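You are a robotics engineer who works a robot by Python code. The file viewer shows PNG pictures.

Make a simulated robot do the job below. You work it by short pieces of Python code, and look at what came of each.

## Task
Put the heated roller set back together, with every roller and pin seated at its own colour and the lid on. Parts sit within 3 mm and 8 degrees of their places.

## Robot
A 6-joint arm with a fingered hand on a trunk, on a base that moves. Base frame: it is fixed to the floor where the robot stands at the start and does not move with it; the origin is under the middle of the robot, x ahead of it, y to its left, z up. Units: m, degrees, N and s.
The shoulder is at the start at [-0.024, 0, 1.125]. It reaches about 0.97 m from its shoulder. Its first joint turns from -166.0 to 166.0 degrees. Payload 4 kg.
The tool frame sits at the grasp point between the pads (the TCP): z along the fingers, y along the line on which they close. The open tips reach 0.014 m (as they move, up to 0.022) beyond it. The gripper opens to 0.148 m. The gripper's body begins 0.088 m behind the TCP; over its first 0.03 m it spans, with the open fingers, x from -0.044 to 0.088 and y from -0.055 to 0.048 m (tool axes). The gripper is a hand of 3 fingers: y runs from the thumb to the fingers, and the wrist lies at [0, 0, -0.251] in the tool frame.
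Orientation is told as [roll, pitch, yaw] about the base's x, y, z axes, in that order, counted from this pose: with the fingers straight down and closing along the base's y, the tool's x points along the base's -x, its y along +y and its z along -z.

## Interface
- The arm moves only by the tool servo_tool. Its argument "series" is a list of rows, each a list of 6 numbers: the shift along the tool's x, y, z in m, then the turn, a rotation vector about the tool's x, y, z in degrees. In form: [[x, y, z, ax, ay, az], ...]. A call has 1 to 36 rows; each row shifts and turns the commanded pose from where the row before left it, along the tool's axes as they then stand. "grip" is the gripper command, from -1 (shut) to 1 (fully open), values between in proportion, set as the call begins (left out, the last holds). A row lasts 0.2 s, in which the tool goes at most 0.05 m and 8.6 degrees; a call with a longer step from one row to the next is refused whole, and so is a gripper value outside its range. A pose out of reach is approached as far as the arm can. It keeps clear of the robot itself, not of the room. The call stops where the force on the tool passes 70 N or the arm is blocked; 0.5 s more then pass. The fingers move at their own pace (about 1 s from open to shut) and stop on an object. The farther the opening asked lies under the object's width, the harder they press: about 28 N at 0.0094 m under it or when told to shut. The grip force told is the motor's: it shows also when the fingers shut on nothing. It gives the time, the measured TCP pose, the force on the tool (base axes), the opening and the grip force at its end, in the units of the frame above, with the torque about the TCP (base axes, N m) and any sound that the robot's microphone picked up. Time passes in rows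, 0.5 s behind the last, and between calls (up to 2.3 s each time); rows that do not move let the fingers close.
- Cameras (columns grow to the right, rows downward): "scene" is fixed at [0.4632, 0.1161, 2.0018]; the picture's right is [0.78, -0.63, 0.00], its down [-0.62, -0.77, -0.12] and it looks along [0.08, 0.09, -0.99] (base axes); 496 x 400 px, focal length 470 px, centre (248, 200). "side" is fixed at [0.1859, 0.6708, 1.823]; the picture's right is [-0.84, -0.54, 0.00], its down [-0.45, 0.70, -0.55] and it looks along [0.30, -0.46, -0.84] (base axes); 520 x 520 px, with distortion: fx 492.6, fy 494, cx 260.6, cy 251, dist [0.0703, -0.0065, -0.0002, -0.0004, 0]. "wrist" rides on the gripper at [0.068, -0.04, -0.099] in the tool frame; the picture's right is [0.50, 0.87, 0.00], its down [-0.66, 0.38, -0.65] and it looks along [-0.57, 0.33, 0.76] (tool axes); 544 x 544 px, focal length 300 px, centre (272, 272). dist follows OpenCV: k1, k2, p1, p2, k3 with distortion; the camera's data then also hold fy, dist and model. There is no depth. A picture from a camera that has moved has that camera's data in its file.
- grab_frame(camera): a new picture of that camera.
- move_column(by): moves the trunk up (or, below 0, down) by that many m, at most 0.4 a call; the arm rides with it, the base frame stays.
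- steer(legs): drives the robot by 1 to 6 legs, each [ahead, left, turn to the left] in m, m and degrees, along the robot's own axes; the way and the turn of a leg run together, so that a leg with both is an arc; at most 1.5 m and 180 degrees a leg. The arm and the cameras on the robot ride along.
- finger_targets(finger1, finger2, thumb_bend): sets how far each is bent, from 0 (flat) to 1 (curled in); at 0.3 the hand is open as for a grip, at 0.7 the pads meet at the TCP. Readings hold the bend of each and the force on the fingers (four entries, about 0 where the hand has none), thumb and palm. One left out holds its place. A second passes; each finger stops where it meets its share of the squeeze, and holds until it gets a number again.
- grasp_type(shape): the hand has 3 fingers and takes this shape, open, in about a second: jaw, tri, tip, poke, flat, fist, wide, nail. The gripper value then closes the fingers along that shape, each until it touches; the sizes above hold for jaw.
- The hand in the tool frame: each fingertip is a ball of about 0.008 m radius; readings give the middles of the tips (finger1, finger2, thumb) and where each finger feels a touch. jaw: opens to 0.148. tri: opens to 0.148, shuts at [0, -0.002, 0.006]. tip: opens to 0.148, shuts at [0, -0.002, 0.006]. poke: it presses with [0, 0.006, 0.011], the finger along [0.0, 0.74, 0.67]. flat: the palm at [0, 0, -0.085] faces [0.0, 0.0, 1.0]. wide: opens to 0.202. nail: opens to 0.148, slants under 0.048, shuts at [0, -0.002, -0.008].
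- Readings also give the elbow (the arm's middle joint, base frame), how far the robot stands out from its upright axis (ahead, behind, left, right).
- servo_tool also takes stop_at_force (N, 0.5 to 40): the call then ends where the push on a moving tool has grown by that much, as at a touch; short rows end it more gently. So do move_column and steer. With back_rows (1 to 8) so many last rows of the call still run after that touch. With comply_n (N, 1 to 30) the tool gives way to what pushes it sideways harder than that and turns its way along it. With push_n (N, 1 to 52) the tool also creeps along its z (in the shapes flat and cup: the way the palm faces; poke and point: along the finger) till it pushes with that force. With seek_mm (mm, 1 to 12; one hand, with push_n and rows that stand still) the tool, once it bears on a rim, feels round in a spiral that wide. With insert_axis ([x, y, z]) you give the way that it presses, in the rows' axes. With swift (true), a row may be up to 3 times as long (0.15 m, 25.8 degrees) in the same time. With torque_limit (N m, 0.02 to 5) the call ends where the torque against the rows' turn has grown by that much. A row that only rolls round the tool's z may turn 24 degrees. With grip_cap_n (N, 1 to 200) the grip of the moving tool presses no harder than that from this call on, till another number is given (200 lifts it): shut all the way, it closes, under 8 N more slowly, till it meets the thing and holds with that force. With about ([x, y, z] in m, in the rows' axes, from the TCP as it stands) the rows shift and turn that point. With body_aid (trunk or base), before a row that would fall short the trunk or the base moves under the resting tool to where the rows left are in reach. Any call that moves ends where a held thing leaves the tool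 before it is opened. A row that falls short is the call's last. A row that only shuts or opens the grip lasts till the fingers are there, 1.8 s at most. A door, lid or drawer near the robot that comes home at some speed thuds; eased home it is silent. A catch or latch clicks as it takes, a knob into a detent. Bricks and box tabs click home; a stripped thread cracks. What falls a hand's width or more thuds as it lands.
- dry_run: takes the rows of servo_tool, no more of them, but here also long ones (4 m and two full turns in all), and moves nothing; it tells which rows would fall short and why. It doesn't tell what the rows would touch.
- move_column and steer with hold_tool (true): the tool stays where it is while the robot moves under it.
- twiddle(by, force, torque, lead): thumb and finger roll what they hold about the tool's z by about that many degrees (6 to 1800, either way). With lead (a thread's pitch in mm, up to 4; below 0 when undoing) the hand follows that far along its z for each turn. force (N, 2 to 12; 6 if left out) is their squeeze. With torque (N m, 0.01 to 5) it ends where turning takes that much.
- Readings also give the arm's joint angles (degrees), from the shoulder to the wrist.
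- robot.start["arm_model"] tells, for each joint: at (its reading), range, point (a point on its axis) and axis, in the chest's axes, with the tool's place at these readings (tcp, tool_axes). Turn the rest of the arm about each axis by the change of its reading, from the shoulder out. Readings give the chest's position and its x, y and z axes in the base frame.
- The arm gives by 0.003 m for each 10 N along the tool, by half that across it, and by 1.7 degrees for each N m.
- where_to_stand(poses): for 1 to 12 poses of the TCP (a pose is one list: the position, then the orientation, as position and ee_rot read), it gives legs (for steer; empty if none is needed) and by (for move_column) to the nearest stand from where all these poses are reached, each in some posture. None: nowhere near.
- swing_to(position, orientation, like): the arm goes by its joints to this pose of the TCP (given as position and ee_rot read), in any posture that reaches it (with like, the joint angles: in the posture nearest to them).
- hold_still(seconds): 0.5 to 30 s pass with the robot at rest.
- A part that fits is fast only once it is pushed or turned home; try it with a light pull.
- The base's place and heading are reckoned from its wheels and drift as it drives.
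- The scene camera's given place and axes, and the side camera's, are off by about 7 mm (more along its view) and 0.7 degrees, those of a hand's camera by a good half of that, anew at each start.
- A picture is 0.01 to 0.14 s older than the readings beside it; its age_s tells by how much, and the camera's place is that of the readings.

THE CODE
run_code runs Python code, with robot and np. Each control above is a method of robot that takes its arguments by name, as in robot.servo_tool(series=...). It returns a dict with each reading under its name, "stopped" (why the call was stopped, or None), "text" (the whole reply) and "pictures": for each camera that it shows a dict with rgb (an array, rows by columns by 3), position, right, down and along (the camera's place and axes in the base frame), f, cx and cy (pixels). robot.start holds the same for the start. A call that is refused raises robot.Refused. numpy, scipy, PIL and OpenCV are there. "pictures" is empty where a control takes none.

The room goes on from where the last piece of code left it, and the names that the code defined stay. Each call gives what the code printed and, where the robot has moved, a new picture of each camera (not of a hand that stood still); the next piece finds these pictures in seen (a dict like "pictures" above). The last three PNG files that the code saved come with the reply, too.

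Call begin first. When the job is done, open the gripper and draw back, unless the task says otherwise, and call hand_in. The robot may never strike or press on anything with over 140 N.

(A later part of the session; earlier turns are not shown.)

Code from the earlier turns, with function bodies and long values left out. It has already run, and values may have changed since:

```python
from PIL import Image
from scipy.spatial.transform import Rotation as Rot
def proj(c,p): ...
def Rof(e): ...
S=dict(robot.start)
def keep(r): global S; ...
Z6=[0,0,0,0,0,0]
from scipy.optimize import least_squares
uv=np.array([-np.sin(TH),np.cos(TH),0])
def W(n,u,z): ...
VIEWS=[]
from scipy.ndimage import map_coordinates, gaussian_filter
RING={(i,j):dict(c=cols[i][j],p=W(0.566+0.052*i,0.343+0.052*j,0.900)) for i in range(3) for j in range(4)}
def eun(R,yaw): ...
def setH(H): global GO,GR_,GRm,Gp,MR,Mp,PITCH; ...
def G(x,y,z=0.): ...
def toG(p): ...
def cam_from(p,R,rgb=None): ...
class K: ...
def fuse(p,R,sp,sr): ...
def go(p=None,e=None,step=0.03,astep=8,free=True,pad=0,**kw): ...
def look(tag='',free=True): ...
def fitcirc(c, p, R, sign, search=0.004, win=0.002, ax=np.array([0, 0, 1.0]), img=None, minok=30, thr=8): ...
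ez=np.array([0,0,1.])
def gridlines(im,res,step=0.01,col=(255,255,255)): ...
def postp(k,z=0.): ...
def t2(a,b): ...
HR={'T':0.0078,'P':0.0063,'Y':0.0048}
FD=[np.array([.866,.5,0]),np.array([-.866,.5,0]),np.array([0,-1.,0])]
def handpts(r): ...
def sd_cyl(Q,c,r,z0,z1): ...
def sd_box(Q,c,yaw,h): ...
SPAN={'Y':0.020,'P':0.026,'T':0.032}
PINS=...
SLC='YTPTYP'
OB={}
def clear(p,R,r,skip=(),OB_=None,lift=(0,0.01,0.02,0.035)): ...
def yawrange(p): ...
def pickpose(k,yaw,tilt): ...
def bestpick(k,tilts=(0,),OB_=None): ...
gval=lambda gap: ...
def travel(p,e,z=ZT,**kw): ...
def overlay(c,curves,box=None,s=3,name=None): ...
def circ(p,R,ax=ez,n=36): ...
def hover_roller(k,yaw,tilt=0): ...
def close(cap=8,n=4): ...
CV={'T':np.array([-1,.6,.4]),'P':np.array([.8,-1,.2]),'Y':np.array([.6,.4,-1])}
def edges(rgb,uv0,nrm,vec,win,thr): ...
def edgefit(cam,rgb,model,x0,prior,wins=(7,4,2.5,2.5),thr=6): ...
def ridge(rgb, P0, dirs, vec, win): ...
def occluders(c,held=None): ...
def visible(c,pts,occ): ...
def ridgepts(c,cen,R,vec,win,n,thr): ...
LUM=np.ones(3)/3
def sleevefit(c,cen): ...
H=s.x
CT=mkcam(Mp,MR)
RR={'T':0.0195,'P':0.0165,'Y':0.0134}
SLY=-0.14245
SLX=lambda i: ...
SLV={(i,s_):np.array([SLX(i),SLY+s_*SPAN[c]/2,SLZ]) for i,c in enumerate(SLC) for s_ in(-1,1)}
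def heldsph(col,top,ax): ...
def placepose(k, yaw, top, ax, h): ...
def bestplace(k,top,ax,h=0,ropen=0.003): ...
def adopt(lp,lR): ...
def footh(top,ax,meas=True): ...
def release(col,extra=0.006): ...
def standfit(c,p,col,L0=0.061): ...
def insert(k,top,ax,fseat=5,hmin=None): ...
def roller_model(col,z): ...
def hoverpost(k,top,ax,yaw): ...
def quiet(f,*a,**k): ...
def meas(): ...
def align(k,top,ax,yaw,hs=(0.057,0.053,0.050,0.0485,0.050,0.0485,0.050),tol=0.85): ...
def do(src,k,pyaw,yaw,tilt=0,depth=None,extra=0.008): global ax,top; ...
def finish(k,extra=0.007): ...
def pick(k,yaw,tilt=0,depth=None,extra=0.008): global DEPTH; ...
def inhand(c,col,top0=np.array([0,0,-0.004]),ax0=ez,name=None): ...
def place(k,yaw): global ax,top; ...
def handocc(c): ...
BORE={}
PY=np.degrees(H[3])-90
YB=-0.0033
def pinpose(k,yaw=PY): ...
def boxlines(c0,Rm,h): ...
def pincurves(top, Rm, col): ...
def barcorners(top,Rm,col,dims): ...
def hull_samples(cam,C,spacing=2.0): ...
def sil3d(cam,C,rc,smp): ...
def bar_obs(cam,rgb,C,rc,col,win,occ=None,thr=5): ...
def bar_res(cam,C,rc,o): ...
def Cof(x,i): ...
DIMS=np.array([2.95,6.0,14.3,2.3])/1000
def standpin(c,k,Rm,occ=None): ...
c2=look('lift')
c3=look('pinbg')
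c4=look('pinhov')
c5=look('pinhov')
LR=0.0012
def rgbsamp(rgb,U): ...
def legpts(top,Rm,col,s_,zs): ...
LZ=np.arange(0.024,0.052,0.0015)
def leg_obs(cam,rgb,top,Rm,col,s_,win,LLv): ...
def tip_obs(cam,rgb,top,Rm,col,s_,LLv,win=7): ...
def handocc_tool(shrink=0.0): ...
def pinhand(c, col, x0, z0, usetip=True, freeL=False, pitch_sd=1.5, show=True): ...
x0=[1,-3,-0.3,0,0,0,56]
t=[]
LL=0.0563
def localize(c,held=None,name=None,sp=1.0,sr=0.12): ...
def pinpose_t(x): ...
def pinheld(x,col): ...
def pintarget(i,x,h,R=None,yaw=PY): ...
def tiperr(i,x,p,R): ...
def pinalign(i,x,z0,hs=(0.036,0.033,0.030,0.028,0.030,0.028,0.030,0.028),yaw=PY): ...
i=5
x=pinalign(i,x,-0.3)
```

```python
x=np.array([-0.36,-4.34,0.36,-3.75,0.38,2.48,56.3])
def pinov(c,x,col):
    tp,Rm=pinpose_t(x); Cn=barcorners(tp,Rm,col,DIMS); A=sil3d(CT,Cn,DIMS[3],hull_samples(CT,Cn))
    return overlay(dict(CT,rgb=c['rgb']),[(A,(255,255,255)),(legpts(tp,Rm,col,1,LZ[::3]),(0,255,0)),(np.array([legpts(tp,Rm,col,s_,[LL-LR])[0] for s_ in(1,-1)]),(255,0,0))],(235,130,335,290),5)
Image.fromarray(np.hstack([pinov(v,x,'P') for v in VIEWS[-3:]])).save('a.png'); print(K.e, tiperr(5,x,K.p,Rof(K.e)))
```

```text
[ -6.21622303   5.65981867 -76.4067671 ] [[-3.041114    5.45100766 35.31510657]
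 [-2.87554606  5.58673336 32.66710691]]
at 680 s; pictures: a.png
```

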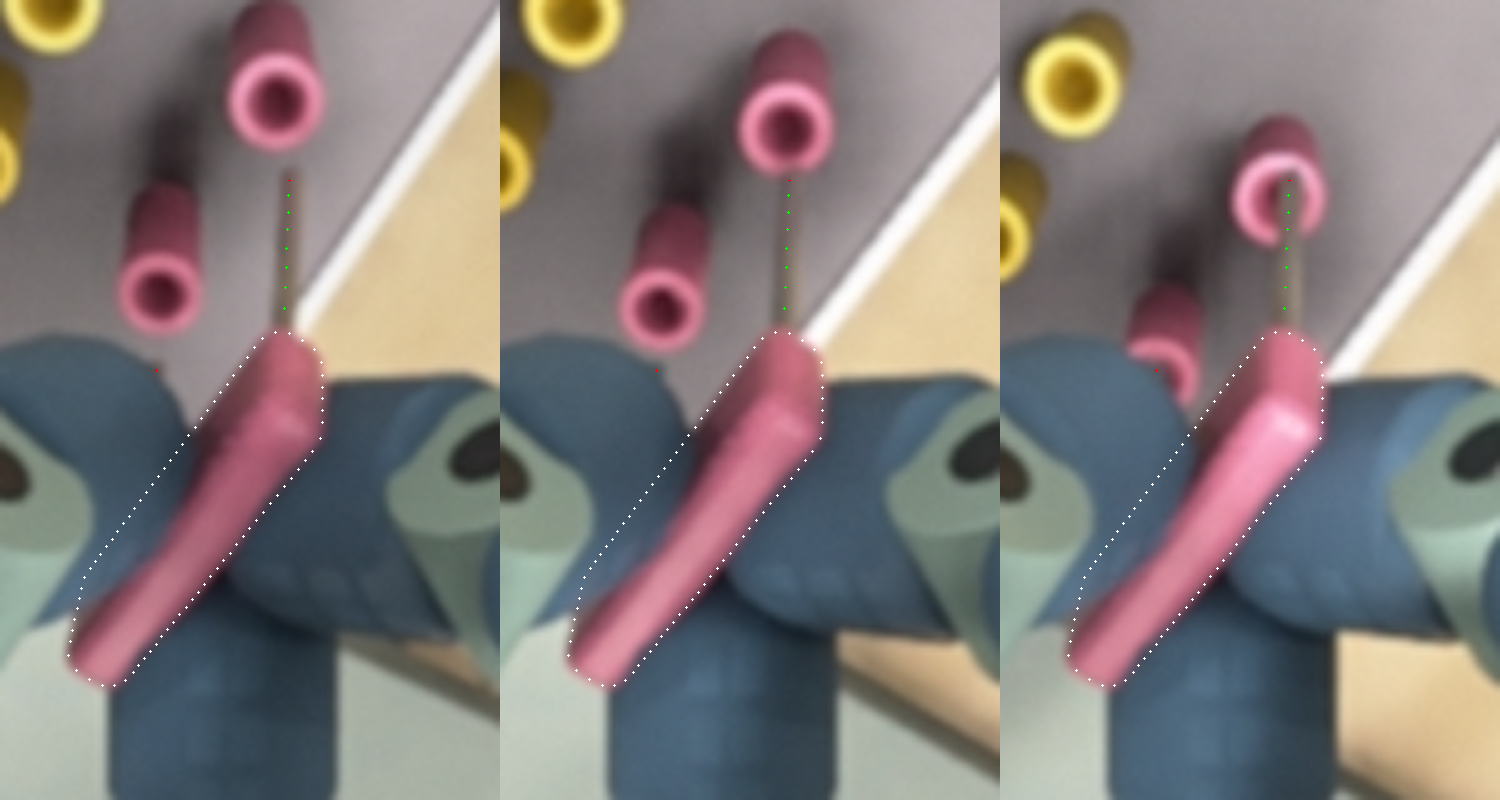

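```python
def pinalign(i,x,hs=(0.034,0.031,0.028,0.0265,0.028,0.0265,0.028,0.0265),yaw=PY):
    col=SLC[i]; gains=[1,0.7,0.5,0.4,0.35,0.35,0.35,0.35]
    for it,h in enumerate(hs):
        c=look('pin'); lp,lR,n=localize(c,pinheld(x,col)); assert n>35
        err=tiperr(i,x,lp,lR); ro=Rot.from_matrix(lR@pinpose_t(x)[1]@Rof([0,0,yaw]).T).as_rotvec(degrees=True); print(' tips',err.round(2).tolist(),'rot',ro.round(2))
        adopt(K.p+gains[it]*(lp-K.p),lR); est=tiperr(i,x,K.p,lR)
        if it>1 and np.linalg.norm(err[:,:2],axis=1).max()<0.8 and np.linalg.norm(est.mean(0)[:2])<0.4 and np.abs(ro).max()<0.8 and err[0,2]<32: break
        p,R=pintarget(i,x,h,None if (np.abs(ro).max()>0.5 and it<2) or np.abs(ro).max()>0.8 else lR,yaw)
        go(p,eun(R,yaw),step=0.004,free=False)
    else: print('NOT converged')
    cc=cam_from(lp,lR,c['rgb'])
    return np.hstack([pinov(c,x,col),overlay(cc,[(np.vstack([circ(G(*SLV[i,s_]),0.0042,n=16) for s_ in(1,-1)]),(255,255,255))],(235,130,335,290),5)])
p,R=pintarget(5,x,0.04); go(p,eun(R,PY),step=0.004,astep=3,free=False)
Image.fromarray(pinalign(5,x)).save('a.png')
print([(h,clear(*pintarget(5,x,h),0.018,('sl5',))) for h in (0,0.005)])
```

```text
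loc d [-0.43  0.07  0.38] rot [ 0.06  0.12 -0.17] n 181 bores 1 res 0.12
 tips [[-0.57, 0.5, 40.47], [-0.67, 0.5, 40.45]] rot [ 0.03  0.07 -0.22]
 loc d [ 0.48 -0.06 -0.4 ] rot [ 0.03  0.09 -0.03] n 171 bores 1 res 0.14
 tips [[0.22, 0.06, 33.47], [0.11, 0.06, 33.46]] rot [ 0.    0.09 -0.24]
 loc d [ 0.26 -0.53  0.39] rot [ 0.04  0.06 -0.01] n 168 bores 1 res 0.13
 tips [[-0.22, -0.6, 31.36], [-0.33, -0.6, 31.37]] rot [-0.03  0.09 -0.24]
 loc d [0.41 0.   0.43] rot [0.04 0.07 0.01] n 167 bores 1 res 0.12
 tips [[0.65, 0.05, 28.34], [0.54, 0.05, 28.35]] rot [-0.04  0.07 -0.24]
[(0, (0.0215, 'sl4')), (0.005, (0.0262, 'r20'))]
at 683 s; pictures: scene, wrist, side, a.png
```

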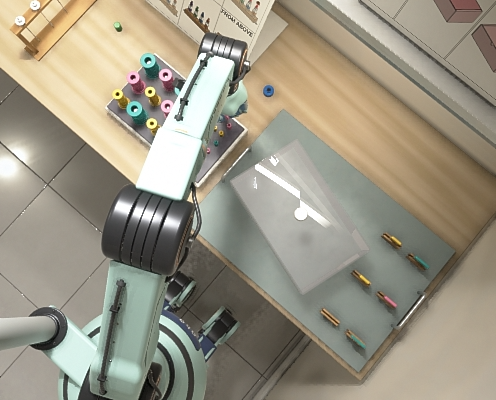

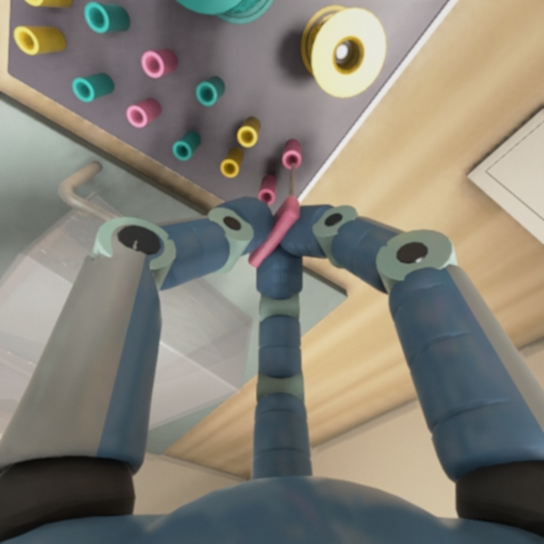

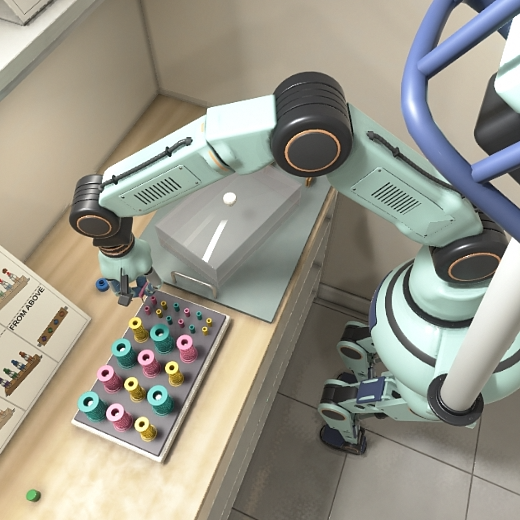

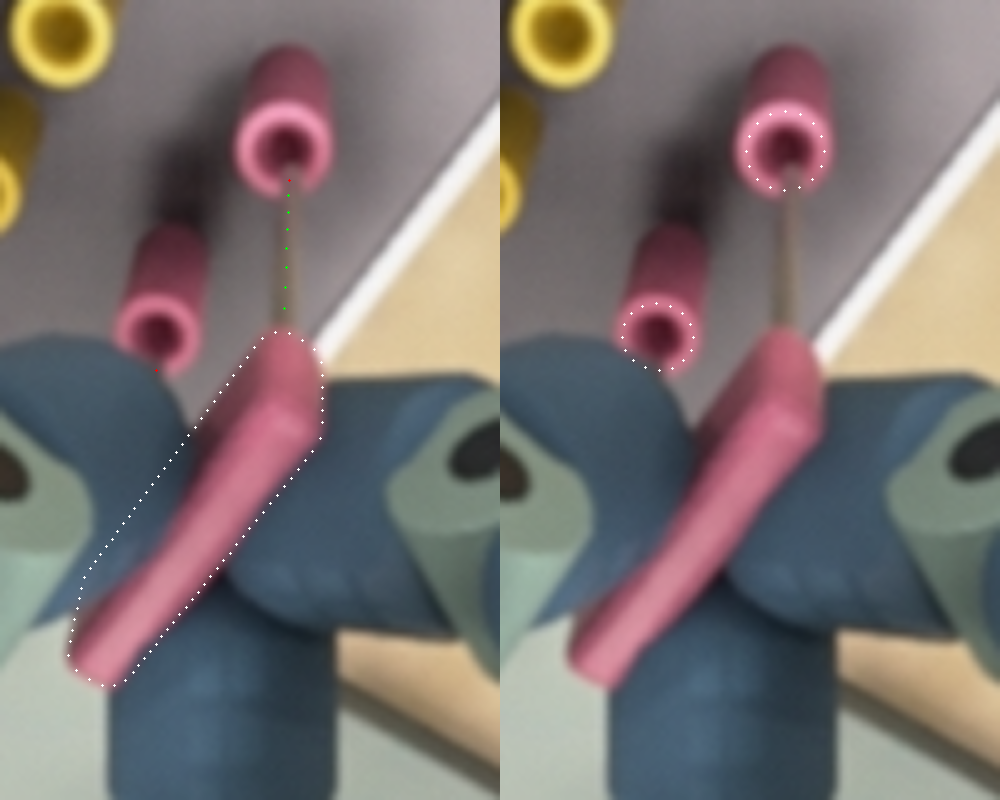

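```python
def tiph(i,x,meas=False): return tiperr(i,x,np.array(S['position']) if meas else K.p,Rof(K.e))[:,2].mean()
def pindown(i,x,h,step=0.001,f=2.5):
    r=go(K.p+ez*(h-tiph(i,x)/1000),step=step,free=False,stop_at_force=f,pad=2); print(' h',round(tiph(i,x,True),1),'F',r.get('mean force',r['wrist_force']),r['finger forces']); return r
r=pindown(5,x,0.016); c6=look('in',free=False); lp,lR,n=localize(c6,pinheld(x,'P')); print(tiperr(5,x,lp,lR).round(2))
t=[pinov(c6,x,'P')]
if not r['stopped']:
    r=pindown(5,x,0.004,0.0015,3); c7=look('in',free=False); lp,lR,n=localize(c7,pinheld(x,'P')); print(tiperr(5,x,lp,lR).round(2)); t.append(pinov(c7,x,'P'))
Image.fromarray(np.hstack(t)).save('a.png')
```

```text
h 15.7 F [-0.12, 0.23, 0.12] [6.9, 6.3, 0.0, 0.1, 10.2, 0.1]
 loc d [ 0.87 -0.49 -0.79] rot [0.06 0.01 0.  ] n 147 bores 1 res 0.12
[[ 1.17 -0.5  15.21]
 [ 1.06 -0.49 15.2 ]]
 h 4.5 F [-0.08, -0.02, -0.34] [7.0, 6.3, 0.0, 0.0, 10.3, 0.0]
 loc d [ 0.76 -0.47  0.38] rot [ 0.03 -0.02  0.  ] n 139 bores 1 res 0.14
[[ 1.08 -0.48  4.38]
 [ 0.97 -0.48  4.38]]
at 690 s; pictures: scene, wrist, side, a.png
```

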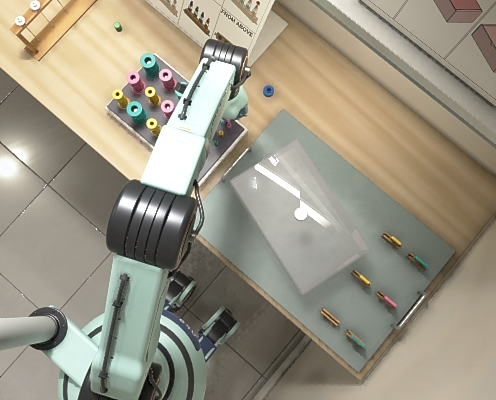

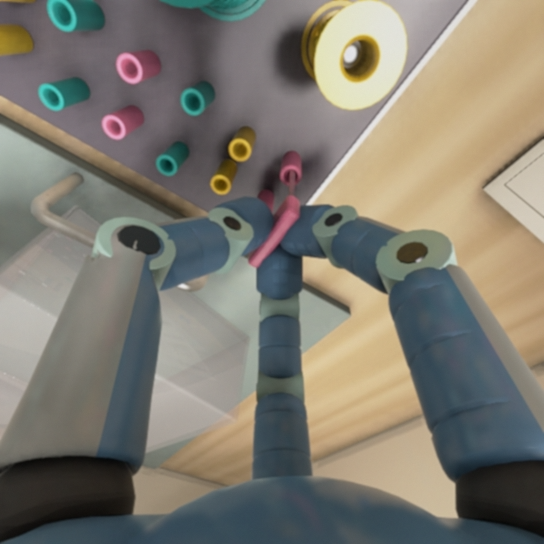

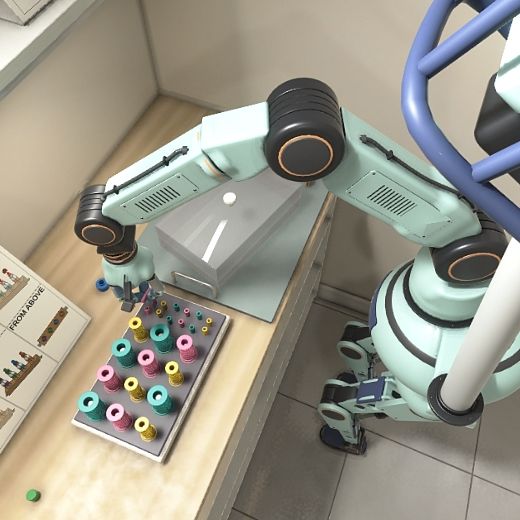

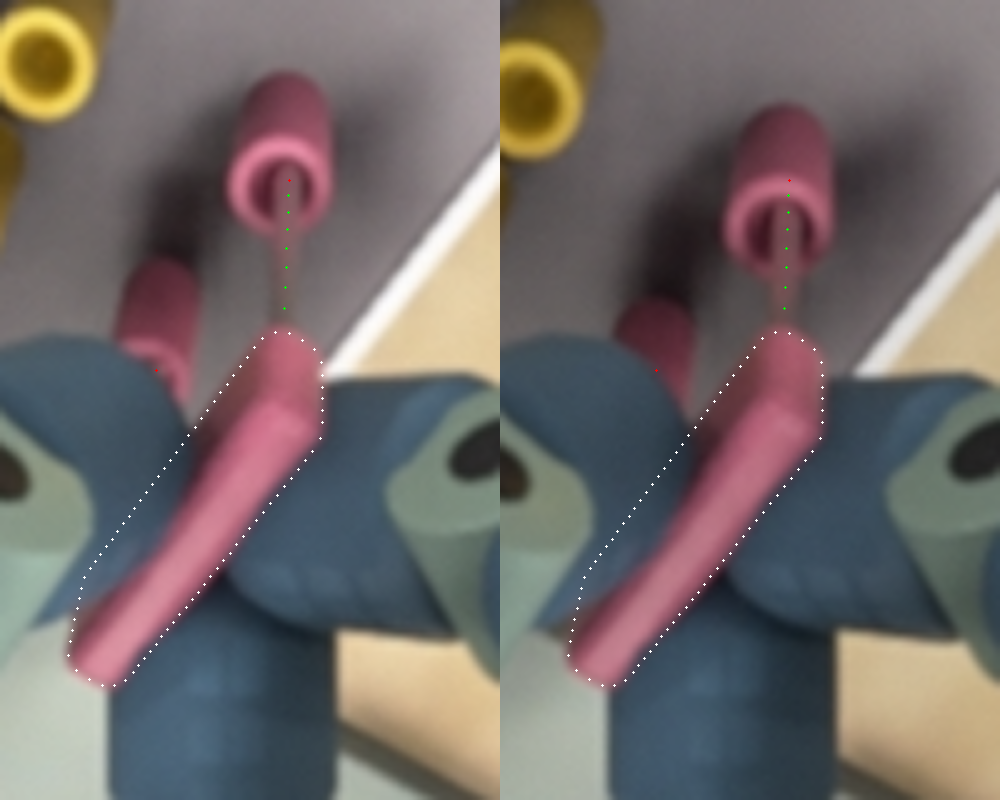

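```python
go(K.p+GR_@np.array([-0.0006,0.0003,-0.001]),free=False)
for it in range(14):
    r=go(K.p-ez*0.001,step=0.001,free=False,pad=2); print(round(tiph(5,x),1),round(tiph(5,x,True),1),r['mean force'])
    if r['mean force'][2]>2.5: break
c8=look('in',free=False); lp,lR,n=localize(c8,pinheld(x,'P')); print(tiperr(5,x,lp,lR).round(2)); Image.fromarray(pinov(c8,x,'P')).save('a.png')
```

```text
2.0 3.0 [0.05, -0.05, -0.07]
1.0 1.8 [-0.45, -0.42, 0.03]
0.0 0.2 [-0.03, 0.16, 0.09]
-1.0 -0.9 [0.47, -0.46, 0.06]
-2.0 -0.9 [0.13, -0.14, 0.58]
-3.0 -1.1 [0.28, 0.01, 2.11]
-4.0 -1.1 [-0.36, 0.06, 2.79]
 loc d [ 0.48 -0.5   1.76] rot [ 0.01 -0.01 -0.01] n 135 bores 1 res 0.17
[[ 0.2  -0.19 -2.25]
 [ 0.09 -0.19 -2.24]]
at 697 s; pictures: scene, wrist, side, a.png
```

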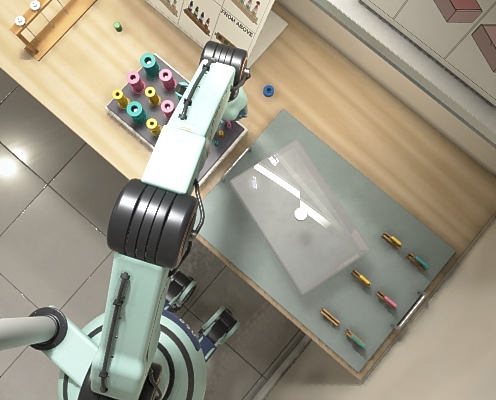

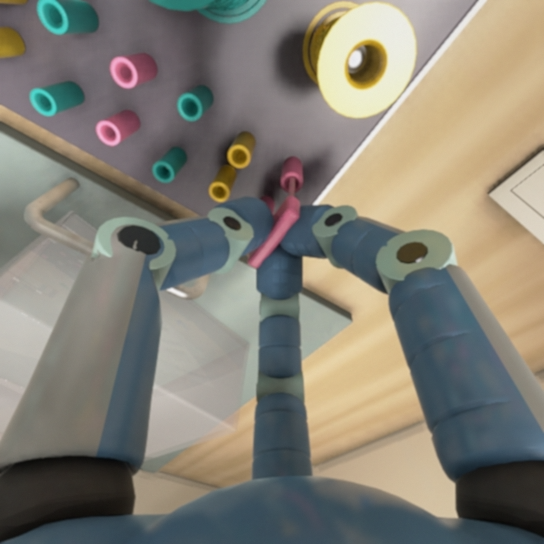

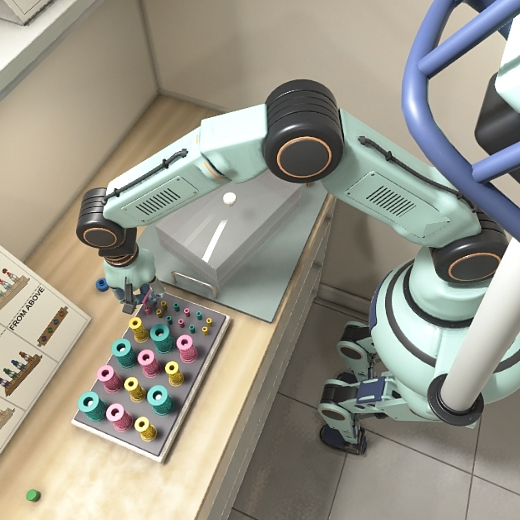

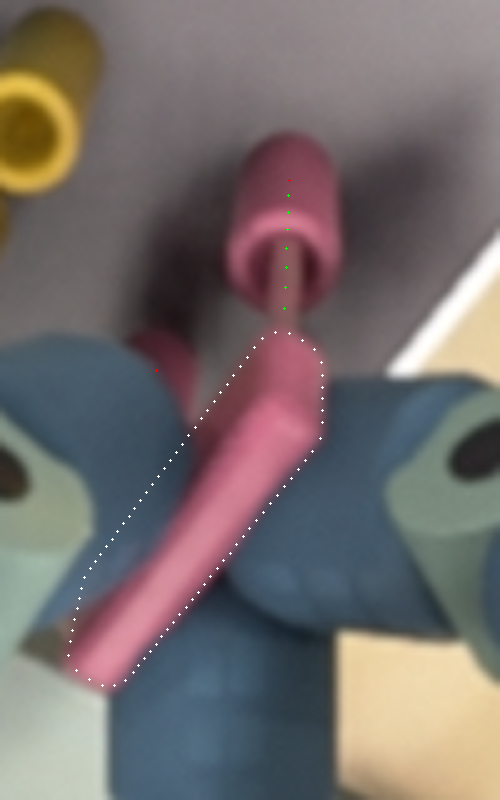

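```python
def pinrelease(i,gap=0.021):
    r=keep(robot.servo_tool(series=[Z6]*3,grip=gval(gap))); print(' released',r['finger_gap'],r['wrist_force'],r['finger forces'])
    r=go(K.p+ez*0.03,step=0.005,free=False,stop_at_force=4); K.P=1.0; K.fresh=True; fuse(np.array(S['position']),Rof(S['ee_rot']),0.6,0.08)
    OB['pin%d'%i]=('b',G(SLX(i),SLY,0.0275),H[3],np.array([0.0055,SPAN[SLC[i]]/2+0.003,0.0275]))
def pincheck(i):
    col=SLC[i]; c=look('pincheck'); lp,lR,n=localize(c); cc=cam_from(lp,lR,c['rgb']); Rm=Rof([0,0,PY]); x=np.zeros(5); top0=G(SLX(i),SLY,0.055)
    Cf=lambda x:barcorners(top0+GR_@np.array([x[0],x[1],0])/1000,Rm@Rot.from_rotvec(x[2:5]/57.3).as_matrix(),col,DIMS)
    P_,R_=handpts(np.mean(np.linalg.norm(np.array(S['fingertips'])[:,:2],axis=1))); occ=(P_[:54]@lR.T+lp,R_[:54]+0.001)
    for win in (9,5,2.5,2.5):
        o=bar_obs(cc,c['rgb'],Cf(x),DIMS[3],col,win,occ)
        s=least_squares(lambda x:np.r_[bar_res(cc,Cf(x),DIMS[3],o),np.tile(x[2:5]*[0.05,0.6,0.1],3)],x,loss='soft_l1',f_scale=0.4); x=s.x
    print(' seated pin',i,x.round(2),'n',o[2].sum(),'res',np.median(np.abs(s.fun[:-9])).round(2))
    return overlay(cc,[(sil3d(cc,Cf(x),DIMS[3],o[0]),(255,255,255))],(225,110,335,270),5)
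go(K.p+ez*0.002,step=0.001,free=False); pinrelease(5); Image.fromarray(pincheck(5)).save('a.png')
```

```text
released 0.021 [-0.3, 0.4, -0.4] [0.0, 0.0, 0.0, 0.1, 0.0, 0.1]
 loc d [ 1.02 -0.07 -0.19] rot [ 0.05  0.09 -0.02] n 148 bores 1 res 0.14
 seated pin 5 [ -0.92   0.   -11.56   0.01  -0.39] n 50 res 0.14
at 702 s; pictures: scene, wrist, side, a.png
```

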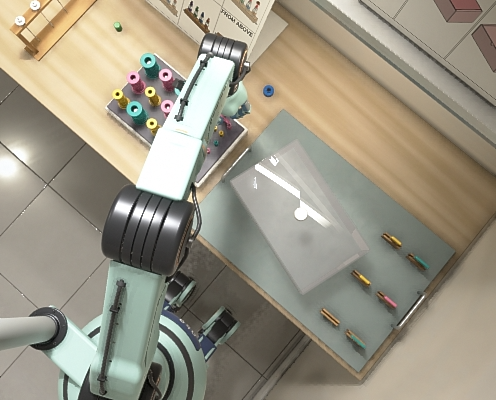

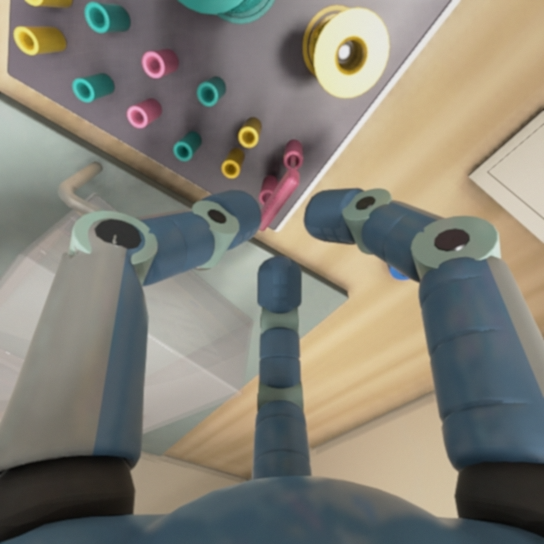

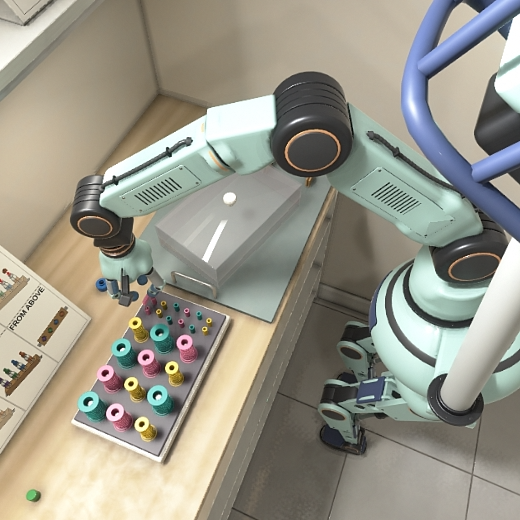

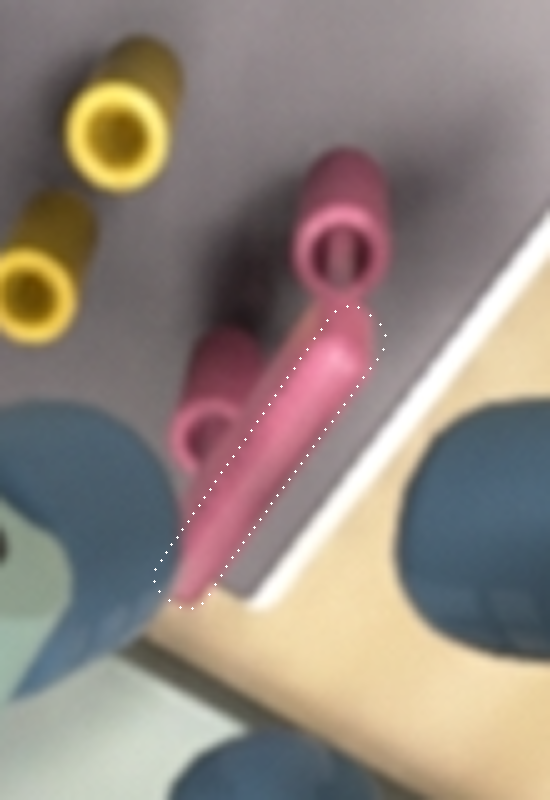

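```python
LL=0.0555
def pinpick(k,yaw=PY,gap=0.032,wall=False):
    p,R=pinpose(k,yaw); cl=clear(p,R,0.008+gap/2,(k,'st'+k)); print('pick',k,cl); assert cl[0]>0.003
    off=uv*(0.06 if wall else 0)
    r=travel(p+off,yaw,grip=gval(gap)); assert not r['stopped']
    if wall:
        r=go(p+uv*0.03+ez*0.04,step=0.02); assert not r['stopped']
        r=go(p+ez*0.025,step=0.005,stop_at_force=4); assert not r['stopped']
    else: r=go(p+ez*0.025,step=0.02); assert not r['stopped']
    c=look('pin'); PINS[k],Rn=standpin(c,k,R); p,R=pinpose(k,yaw)
    go([p[0],p[1],K.p[2]-0.004],free=False); r=go(p,step=0.004,stop_at_force=4,free=False); assert not r['stopped']
    c0=look('pre'); q,Rn=standpin(c0,k,R); tq=R.T@(q-K.p); print(' tool',(tq*1000).round(1))
    d=tq-np.array([0,YB,tq[2]])
    if np.linalg.norm(d)>0.0012: go(K.p+R@d*0.8,free=False); tq=tq-0.8*d
    r=close(8); print(' gap',r['finger_gap'],r['finger forces'],r['mean force'],r['fingertips']); assert min(r['finger forces'][:2]+r['finger forces'][4:5])>1
    r=go(K.p+ez*0.035,step=0.004,free=False,stop_at_force=6); assert not r['stopped']
    del OB[k]; r=go(K.p+ez*0.03+off,step=0.015); assert not r['stopped']
    return np.r_[tq*1000,0,0,0,LL*1000],overlay(c0,[],(235,130,335,290),5)
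def pinmeasure(i,x,h=0.05,first=True,dx=0):
    z0=x[2]; p,R=pintarget(i,x,h); p=p+GR_[:,0]*dx
    if first: r=travel(p,eun(R,PY),z=1.04); assert not r['stopped']
    r=go(p,eun(R,PY),step=0.015); assert not r['stopped']
    c=look('pinhov'); x,inf=pinhand(c,SLC[i],x,z0); return x,inf['im']
x,im0=pinpick('pY2'); x,im1=pinmeasure(4,x); Image.fromarray(np.hstack([im0,im1])).save('a.png')
```

```text
pick pY2 (0.0229, 'pT2')
big innovation [3.4 1.2 0.8]
 pin pY2 [ -0.65  -0.88 -14.41   0.01  -0.21] n 61 / 61 res 0.25
 pin pY2 [-0.08  0.28 -1.42 -0.13  0.81] n 71 / 71 res 0.1
 tool [ 0.3 -3.2 -0.4]
 gap 0.0093 [5.3, 3.9, 0.1, 0.0, 8.2, 0.0] [0.03, -0.02, 0.03] [[0.006, 0.0061, 0.0044], [-0.0081, 0.0064, 0.0042], [-0.0002, -0.0128, 0.0042]]
 pin x [-0.54 -3.66  0.21 -9.48 -4.04 -2.19 55.5 ] tips [[5.71, 5.22, 55.54], [-14.22, 5.87, 54.08]] nbar 46 nleg 16 tip 0.73 res 0.32
at 725 s; pictures: scene, wrist, side, a.png
```

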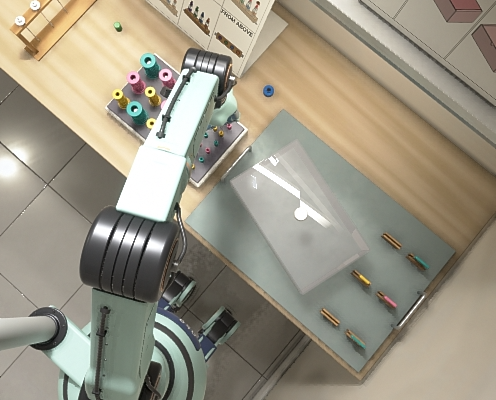

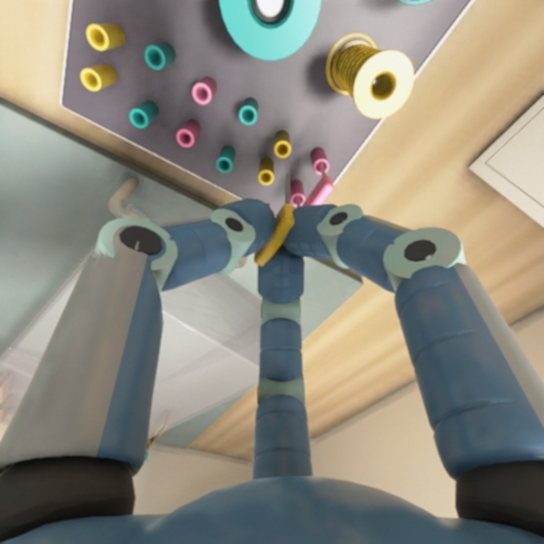

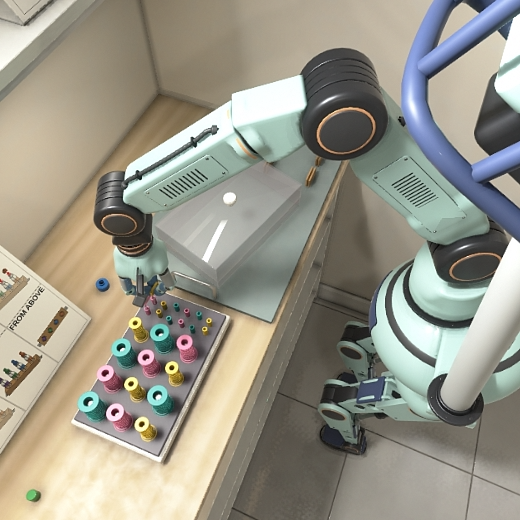

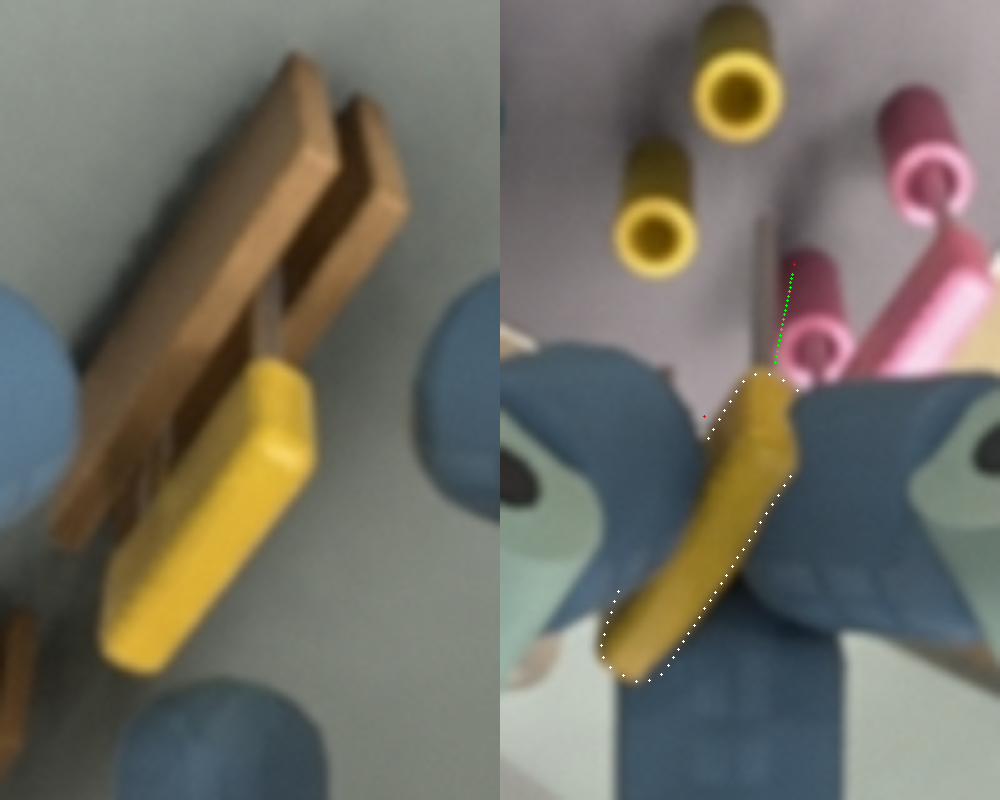

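```python
def pinmeasure(i,x,first=True):
    z0=x[2]; p=W(0.465,0.34,0.985)
    r=travel(p,PY,z=1.04 if first else 1.01); assert not r['stopped']
    r=go(p,step=0.015); assert not r['stopped']
    c=look('pinbg'); x,inf=pinhand(c,SLC[i],x,z0); x,inf=pinhand(c,SLC[i],x,z0,pitch_sd=3); return x,inf['im']
x,im1=pinmeasure(4,np.array([0.3,-3.2,-0.4,0,0,0,55.5]),False)
Image.fromarray(np.hstack([im1,pinov(VIEWS[-2],x,'Y')])).save('a.png')
```

```text
pin x [-1.59 -2.63  1.61 -3.24 -1.36  0.04 55.5 ] tips [[7.08, 0.52, 57.24], [-12.91, 0.49, 56.77]] nbar 34 nleg 19 tip 0.98 res 0.14
 pin x [-1.57 -2.63  1.61 -3.26 -1.4  -0.06 55.5 ] tips [[7.08, 0.52, 57.25], [-12.92, 0.53, 56.76]] nbar 34 nleg 19 tip 0.98 res 0.14
at 728 s; pictures: scene, wrist, side, a.png
```

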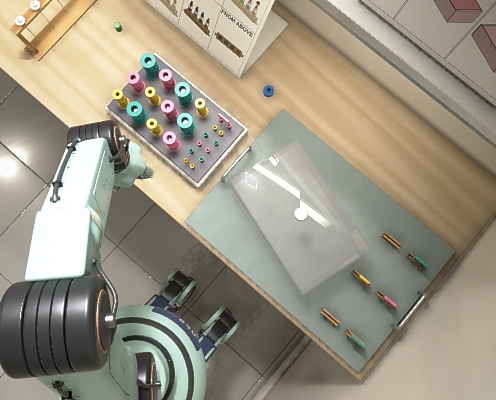

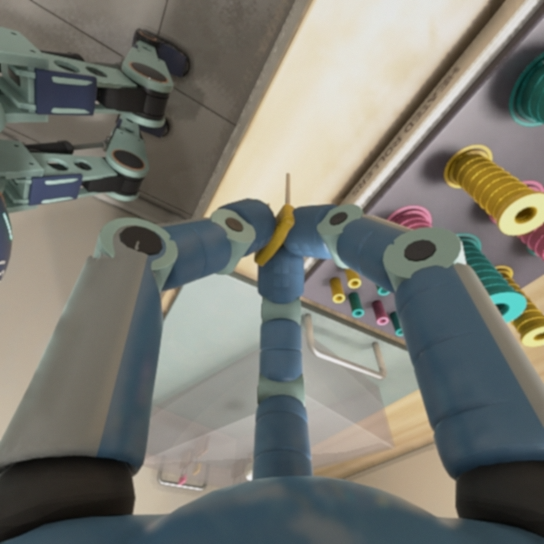

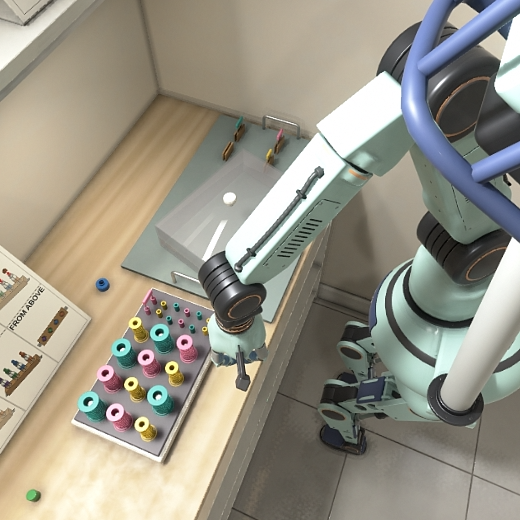

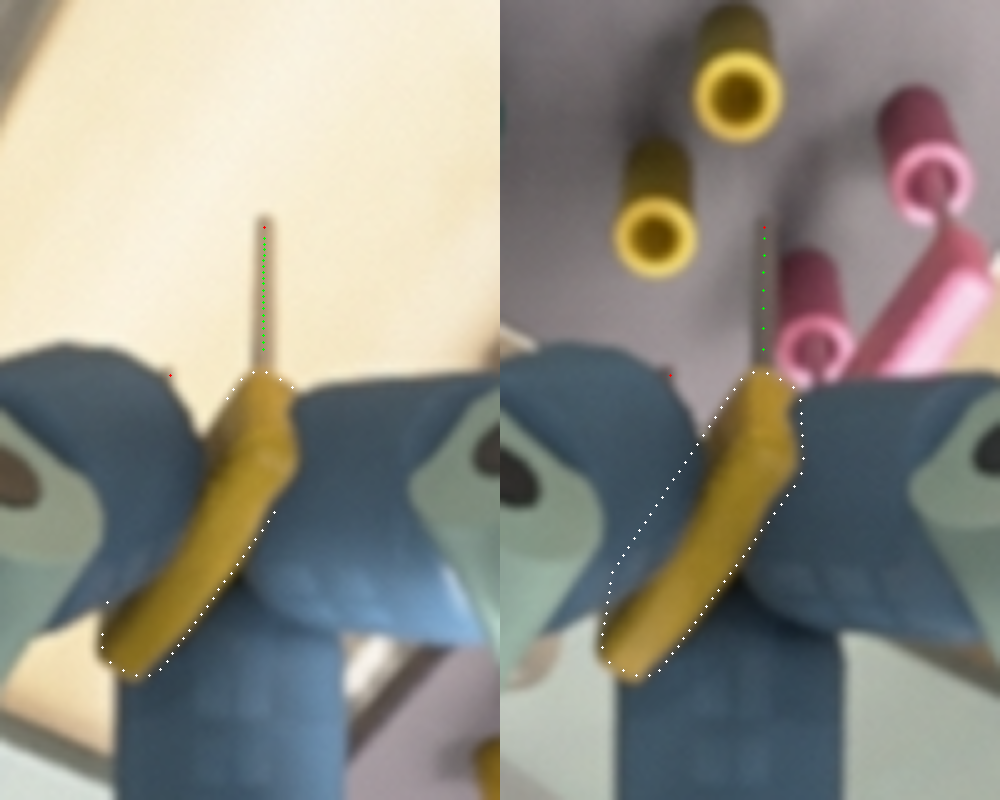

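```python
import inspect
def pinhand(c,col,x0,z0,pitch_sd=2.5):
    x=np.array(x0,float); x[2]=z0; x[6]=LL*1000; rgb=c['rgb']; occ=handocc_tool(); fi=[0,1,3,4,5]
    tipo=None
    def full(y): z=x.copy(); z[fi]=y; return z
    for it,win in enumerate((6,4,2.5,2,2)):
        tp,Rm=pinpose_t(x); o=bar_obs(CT,rgb,barcorners(tp,Rm,col,DIMS),DIMS[3],col,win)
        A=sil3d(CT,barcorners(tp,Rm,col,DIMS),DIMS[3],o[0]); th=(occ[0][10:],occ[1][10:]+0.0008); o=(o[0],o[1],o[2]&visible(CT,A,th)&visible(CT,A,(occ[0][:10],occ[1][:10]-0.0008)))
        lo=leg_obs(CT,rgb,tp,Rm,col,1,win+(4 if it==0 else 0),LL)
        if it>=1: tipo=tip_obs(CT,rgb,tp,Rm,col,1,LL)
        def f(y):
            z=full(y); tp,Rm=pinpose_t(z); r=[bar_res(CT,barcorners(tp,Rm,col,DIMS),DIMS[3],o),((proj(CT,legpts(tp,Rm,col,1,LZ))-lo[0])@lo[1])[lo[2]]]
            if tipo is not None: r.append(np.tile((proj(CT,legpts(tp,Rm,col,1,[LL-LR]))[0]-tipo[0])@tipo[1],10))
            r.append(np.tile([z[4]/pitch_sd*0.2,(z[3]+3)/4*0.2,z[5]/3*0.2],6))
            return np.concatenate(r)
        s=least_squares(f,x[fi],loss='soft_l1',f_scale=0.35); x=full(s.x)
    tp,Rm=pinpose_t(x); tips=np.array([legpts(tp,Rm,col,s_,[LL])[0] for s_ in(1,-1)])
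    print(' pin x',x.round(2),'tips',(tips*1000).round(2).tolist(),'nbar',o[2].sum(),'nleg',lo[2].sum(),'tip',None if tipo is None else tipo[2],'res',np.median(np.abs(s.fun[:-18])).round(2))
    return x,dict(im=pinov(c,x,col),nleg=lo[2].sum(),tip=tipo is not None)
x,inf=pinhand(VIEWS[-1],'Y',x,-0.4)
def pinover(i,x):
    p,R=pintarget(i,x,0.046); r=travel(p,eun(R,PY),z=1.015); assert not r['stopped']
    r=go(p,step=0.012); assert not r['stopped']
    im=pinalign(i,x,(0.038,0.033,0.029,0.027,0.029,0.027,0.029,0.027))
    print([(h,clear(*pintarget(i,x,h),0.0185,('sl%d'%i,))) for h in (0,0.003,0.006)])
    return im
im=pinover(4,x); Image.fromarray(np.hstack([inf['im'],im])).save('a.png')
```

```text
pin x [-0.53 -3.55 -0.4  -4.36 -1.77 -2.71 55.5 ] tips [[7.84, 0.25, 55.24], [-12.12, 1.17, 54.59]] nbar 45 nleg 19 tip 0.95 res 0.25
 loc d [ 0.63 -0.2   0.08] rot [ 0.08  0.07 -0.01] n 175 bores 1 res 0.12
 tips [[0.88, -0.16, 46.25], [0.89, -0.16, 46.23]] rot [ 0.09 -0.19  0.01]
 loc d [ 0.71 -0.33  1.03] rot [0.07 0.07 0.01] n 167 bores 1 res 0.13
 tips [[0.44, -0.5, 38.95], [0.45, -0.5, 38.92]] rot [ 0.12 -0.19  0.04]
 loc d [ 0.37  0.27 -0.03] rot [0.04 0.02 0.  ] n 163 bores 1 res 0.1
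 tips [[0.06, 0.41, 33.18], [0.07, 0.41, 33.15]] rot [ 0.14 -0.23  0.03]
 loc d [-0.62 -0.15 -0.19] rot [ 0.06  0.1  -0.  ] n 164 bores 1 res 0.13
 tips [[-0.92, -0.28, 28.77], [-0.91, -0.28, 28.73]] rot [ 0.15 -0.19  0.03]
 loc d [-0.04  0.4  -0.29] rot [0.03 0.01 0.  ] n 153 bores 1 res 0.12
 tips [[0.02, 0.42, 26.74], [0.03, 0.42, 26.69]] rot [ 0.18 -0.17  0.03]
[(0, (-0.0031, 'pin5')), (0.003, (-0.0029, 'pin5')), (0.006, (-0.0021, 'pin5'))]
at 736 s; pictures: scene, wrist, side, a.png
```

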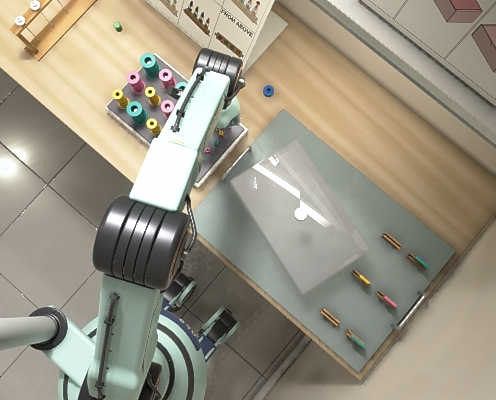

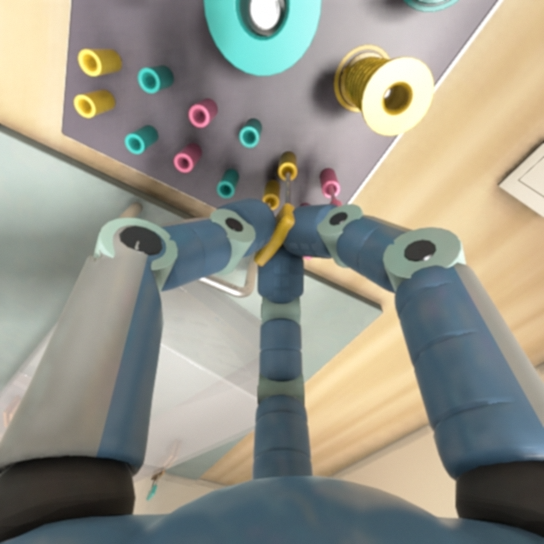

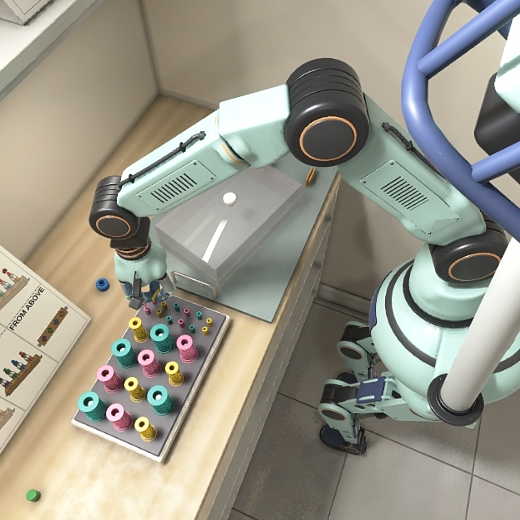

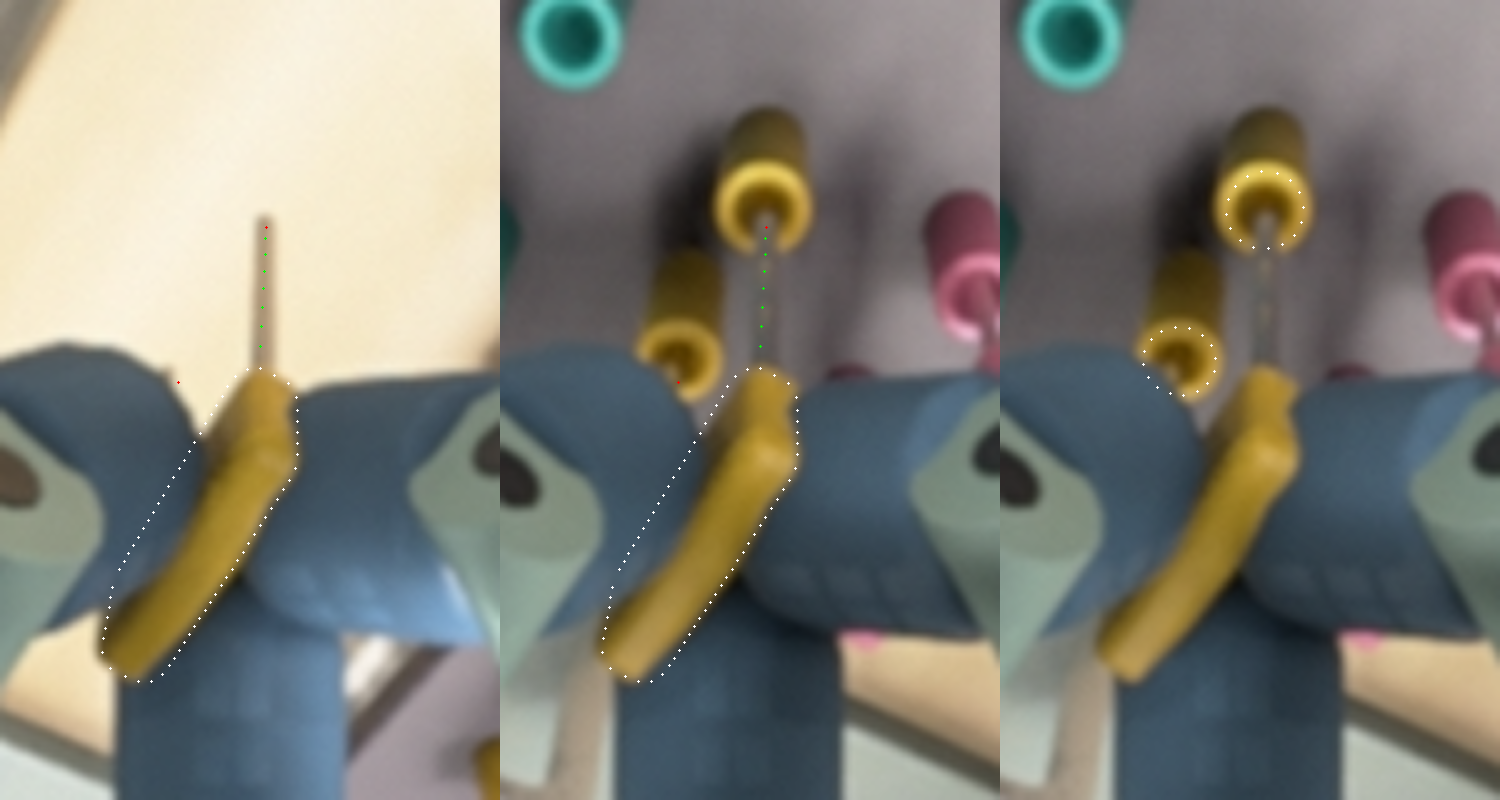

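```python
def pinhand(c,col,x0,z0,pitch_sd=2.5,far=None):
    x=np.array(x0,float); x[2]=z0; x[6]=LL*1000; rgb=c['rgb']; occ=handocc_tool(); fi=[0,1,3,4,5]
    tipo=None
    def full(y): z=x.copy(); z[fi]=y; return z
    for it,win in enumerate((6,4,2.5,2,2)):
        tp,Rm=pinpose_t(x); o=bar_obs(CT,rgb,barcorners(tp,Rm,col,DIMS),DIMS[3],col,win)
        A=sil3d(CT,barcorners(tp,Rm,col,DIMS),DIMS[3],o[0]); th=(occ[0][10:],occ[1][10:]+0.0008); o=(o[0],o[1],o[2]&visible(CT,A,th)&visible(CT,A,(occ[0][:10],occ[1][:10]-0.0008)))
        lo=leg_obs(CT,rgb,tp,Rm,col,1,win+(4 if it==0 else 0),LL)
        if it>=1: tipo=tip_obs(CT,rgb,tp,Rm,col,1,LL)
        def f(y):
            z=full(y); tp,Rm=pinpose_t(z); r=[bar_res(CT,barcorners(tp,Rm,col,DIMS),DIMS[3],o),((proj(CT,legpts(tp,Rm,col,1,LZ))-lo[0])@lo[1])[lo[2]]]
            if tipo is not None: r.append(np.tile((proj(CT,legpts(tp,Rm,col,1,[LL-LR]))[0]-tipo[0])@tipo[1],10))
            if far is not None: r.append(np.tile(proj(CT,legpts(tp,Rm,col,-1,[LL-LR]))[0]-(np.array(far)/5+[235,130]),10))
            r.append(np.tile([z[4]/pitch_sd*0.2,(z[3]+3)/4*0.2,z[5]/3*0.2],6))
            return np.concatenate(r)
        s=least_squares(f,x[fi],loss='soft_l1',f_scale=0.35); x=full(s.x)
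    tp,Rm=pinpose_t(x); tips=np.array([legpts(tp,Rm,col,s_,[LL])[0] for s_ in(1,-1)])
    print(' pin x',x.round(2),'tips',(tips*1000).round(2).tolist(),'nbar',o[2].sum(),'nleg',lo[2].sum(),'tip',None if tipo is None else tipo[2],'res',np.median(np.abs(s.fun[:-18])).round(2))
    return x,dict(im=pinov(c,x,col),nleg=lo[2].sum(),tip=tipo is not None)
cb=[v for v in VIEWS if v['tag']=='pinbg'][-1]
for z0 in (-0.4,1.5,0.5): x,inf=pinhand(cb,'Y',x,z0,far=(163,379))
go(K.p+ez*0.004,free=False)
im=pinalign(4,x,(0.030,0.028,0.0265,0.028,0.0265,0.028,0.0265)); Image.fromarray(np.hstack([inf['im'],im])).save('a.png')
OB['pin5']=('b',G(SLX(5),SLY,0.0275),H[3],np.array([0.003,SPAN['P']/2+0.003,0.0275]))
print([(r_,clear(*pintarget(4,x,0),r_,('sl4',))) for r_ in (0.01,0.0165)])
```

```text
pin x [-0.53 -3.62 -0.4  -3.51 -1.97  1.42 55.5 ] tips [[7.51, 0.01, 55.3], [-12.47, -0.5, 54.63]] nbar 40 nleg 19 tip 0.97 res 0.3
 pin x [-1.32 -2.62  1.5  -2.89 -2.04  1.55 55.5 ] tips [[6.66, 0.43, 57.24], [-13.32, -0.13, 56.55]] nbar 34 nleg 19 tip 0.93 res 0.32
 pin x [-0.86 -3.14  0.5  -3.21 -2.05  1.32 55.5 ] tips [[7.11, 0.18, 56.23], [-12.88, -0.3, 55.53]] nbar 37 nleg 19 tip 0.95 res 0.35
 loc d [0.2  0.01 0.24] rot [ 0.03  0.01 -0.02] n 163 bores 1 res 0.11
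 tips [[-0.01, -0.3, 30.12], [-1.4, -0.25, 30.22]] rot [-0.42  0.89 -3.98]
 loc d [-0.   -0.34  0.07] rot [0.06 0.29 0.03] n 165 bores 1 res 0.12
 tips [[-0.42, -0.3, 30.3], [-0.39, -0.3, 30.28]] rot [-0.01  0.4   0.08]
 loc d [ 0.12 -0.24  0.26] rot [ 0.06  0.12 -0.04] n 161 bores 1 res 0.13
 tips [[-0.5, -0.22, 28.12], [-0.49, -0.22, 28.09]] rot [-0.02  0.51  0.04]
 loc d [ 0.21  0.41 -0.28] rot [ 0.04  0.05 -0.01] n 160 bores 1 res 0.13
 tips [[0.24, 0.41, 26.24], [0.25, 0.41, 26.2]] rot [0.02 0.56 0.03]
[(0.01, (0.0015, 'pin5')), (0.0165, (-0.0007, 'pin5'))]
at 738 s; pictures: scene, wrist, side, a.png
```

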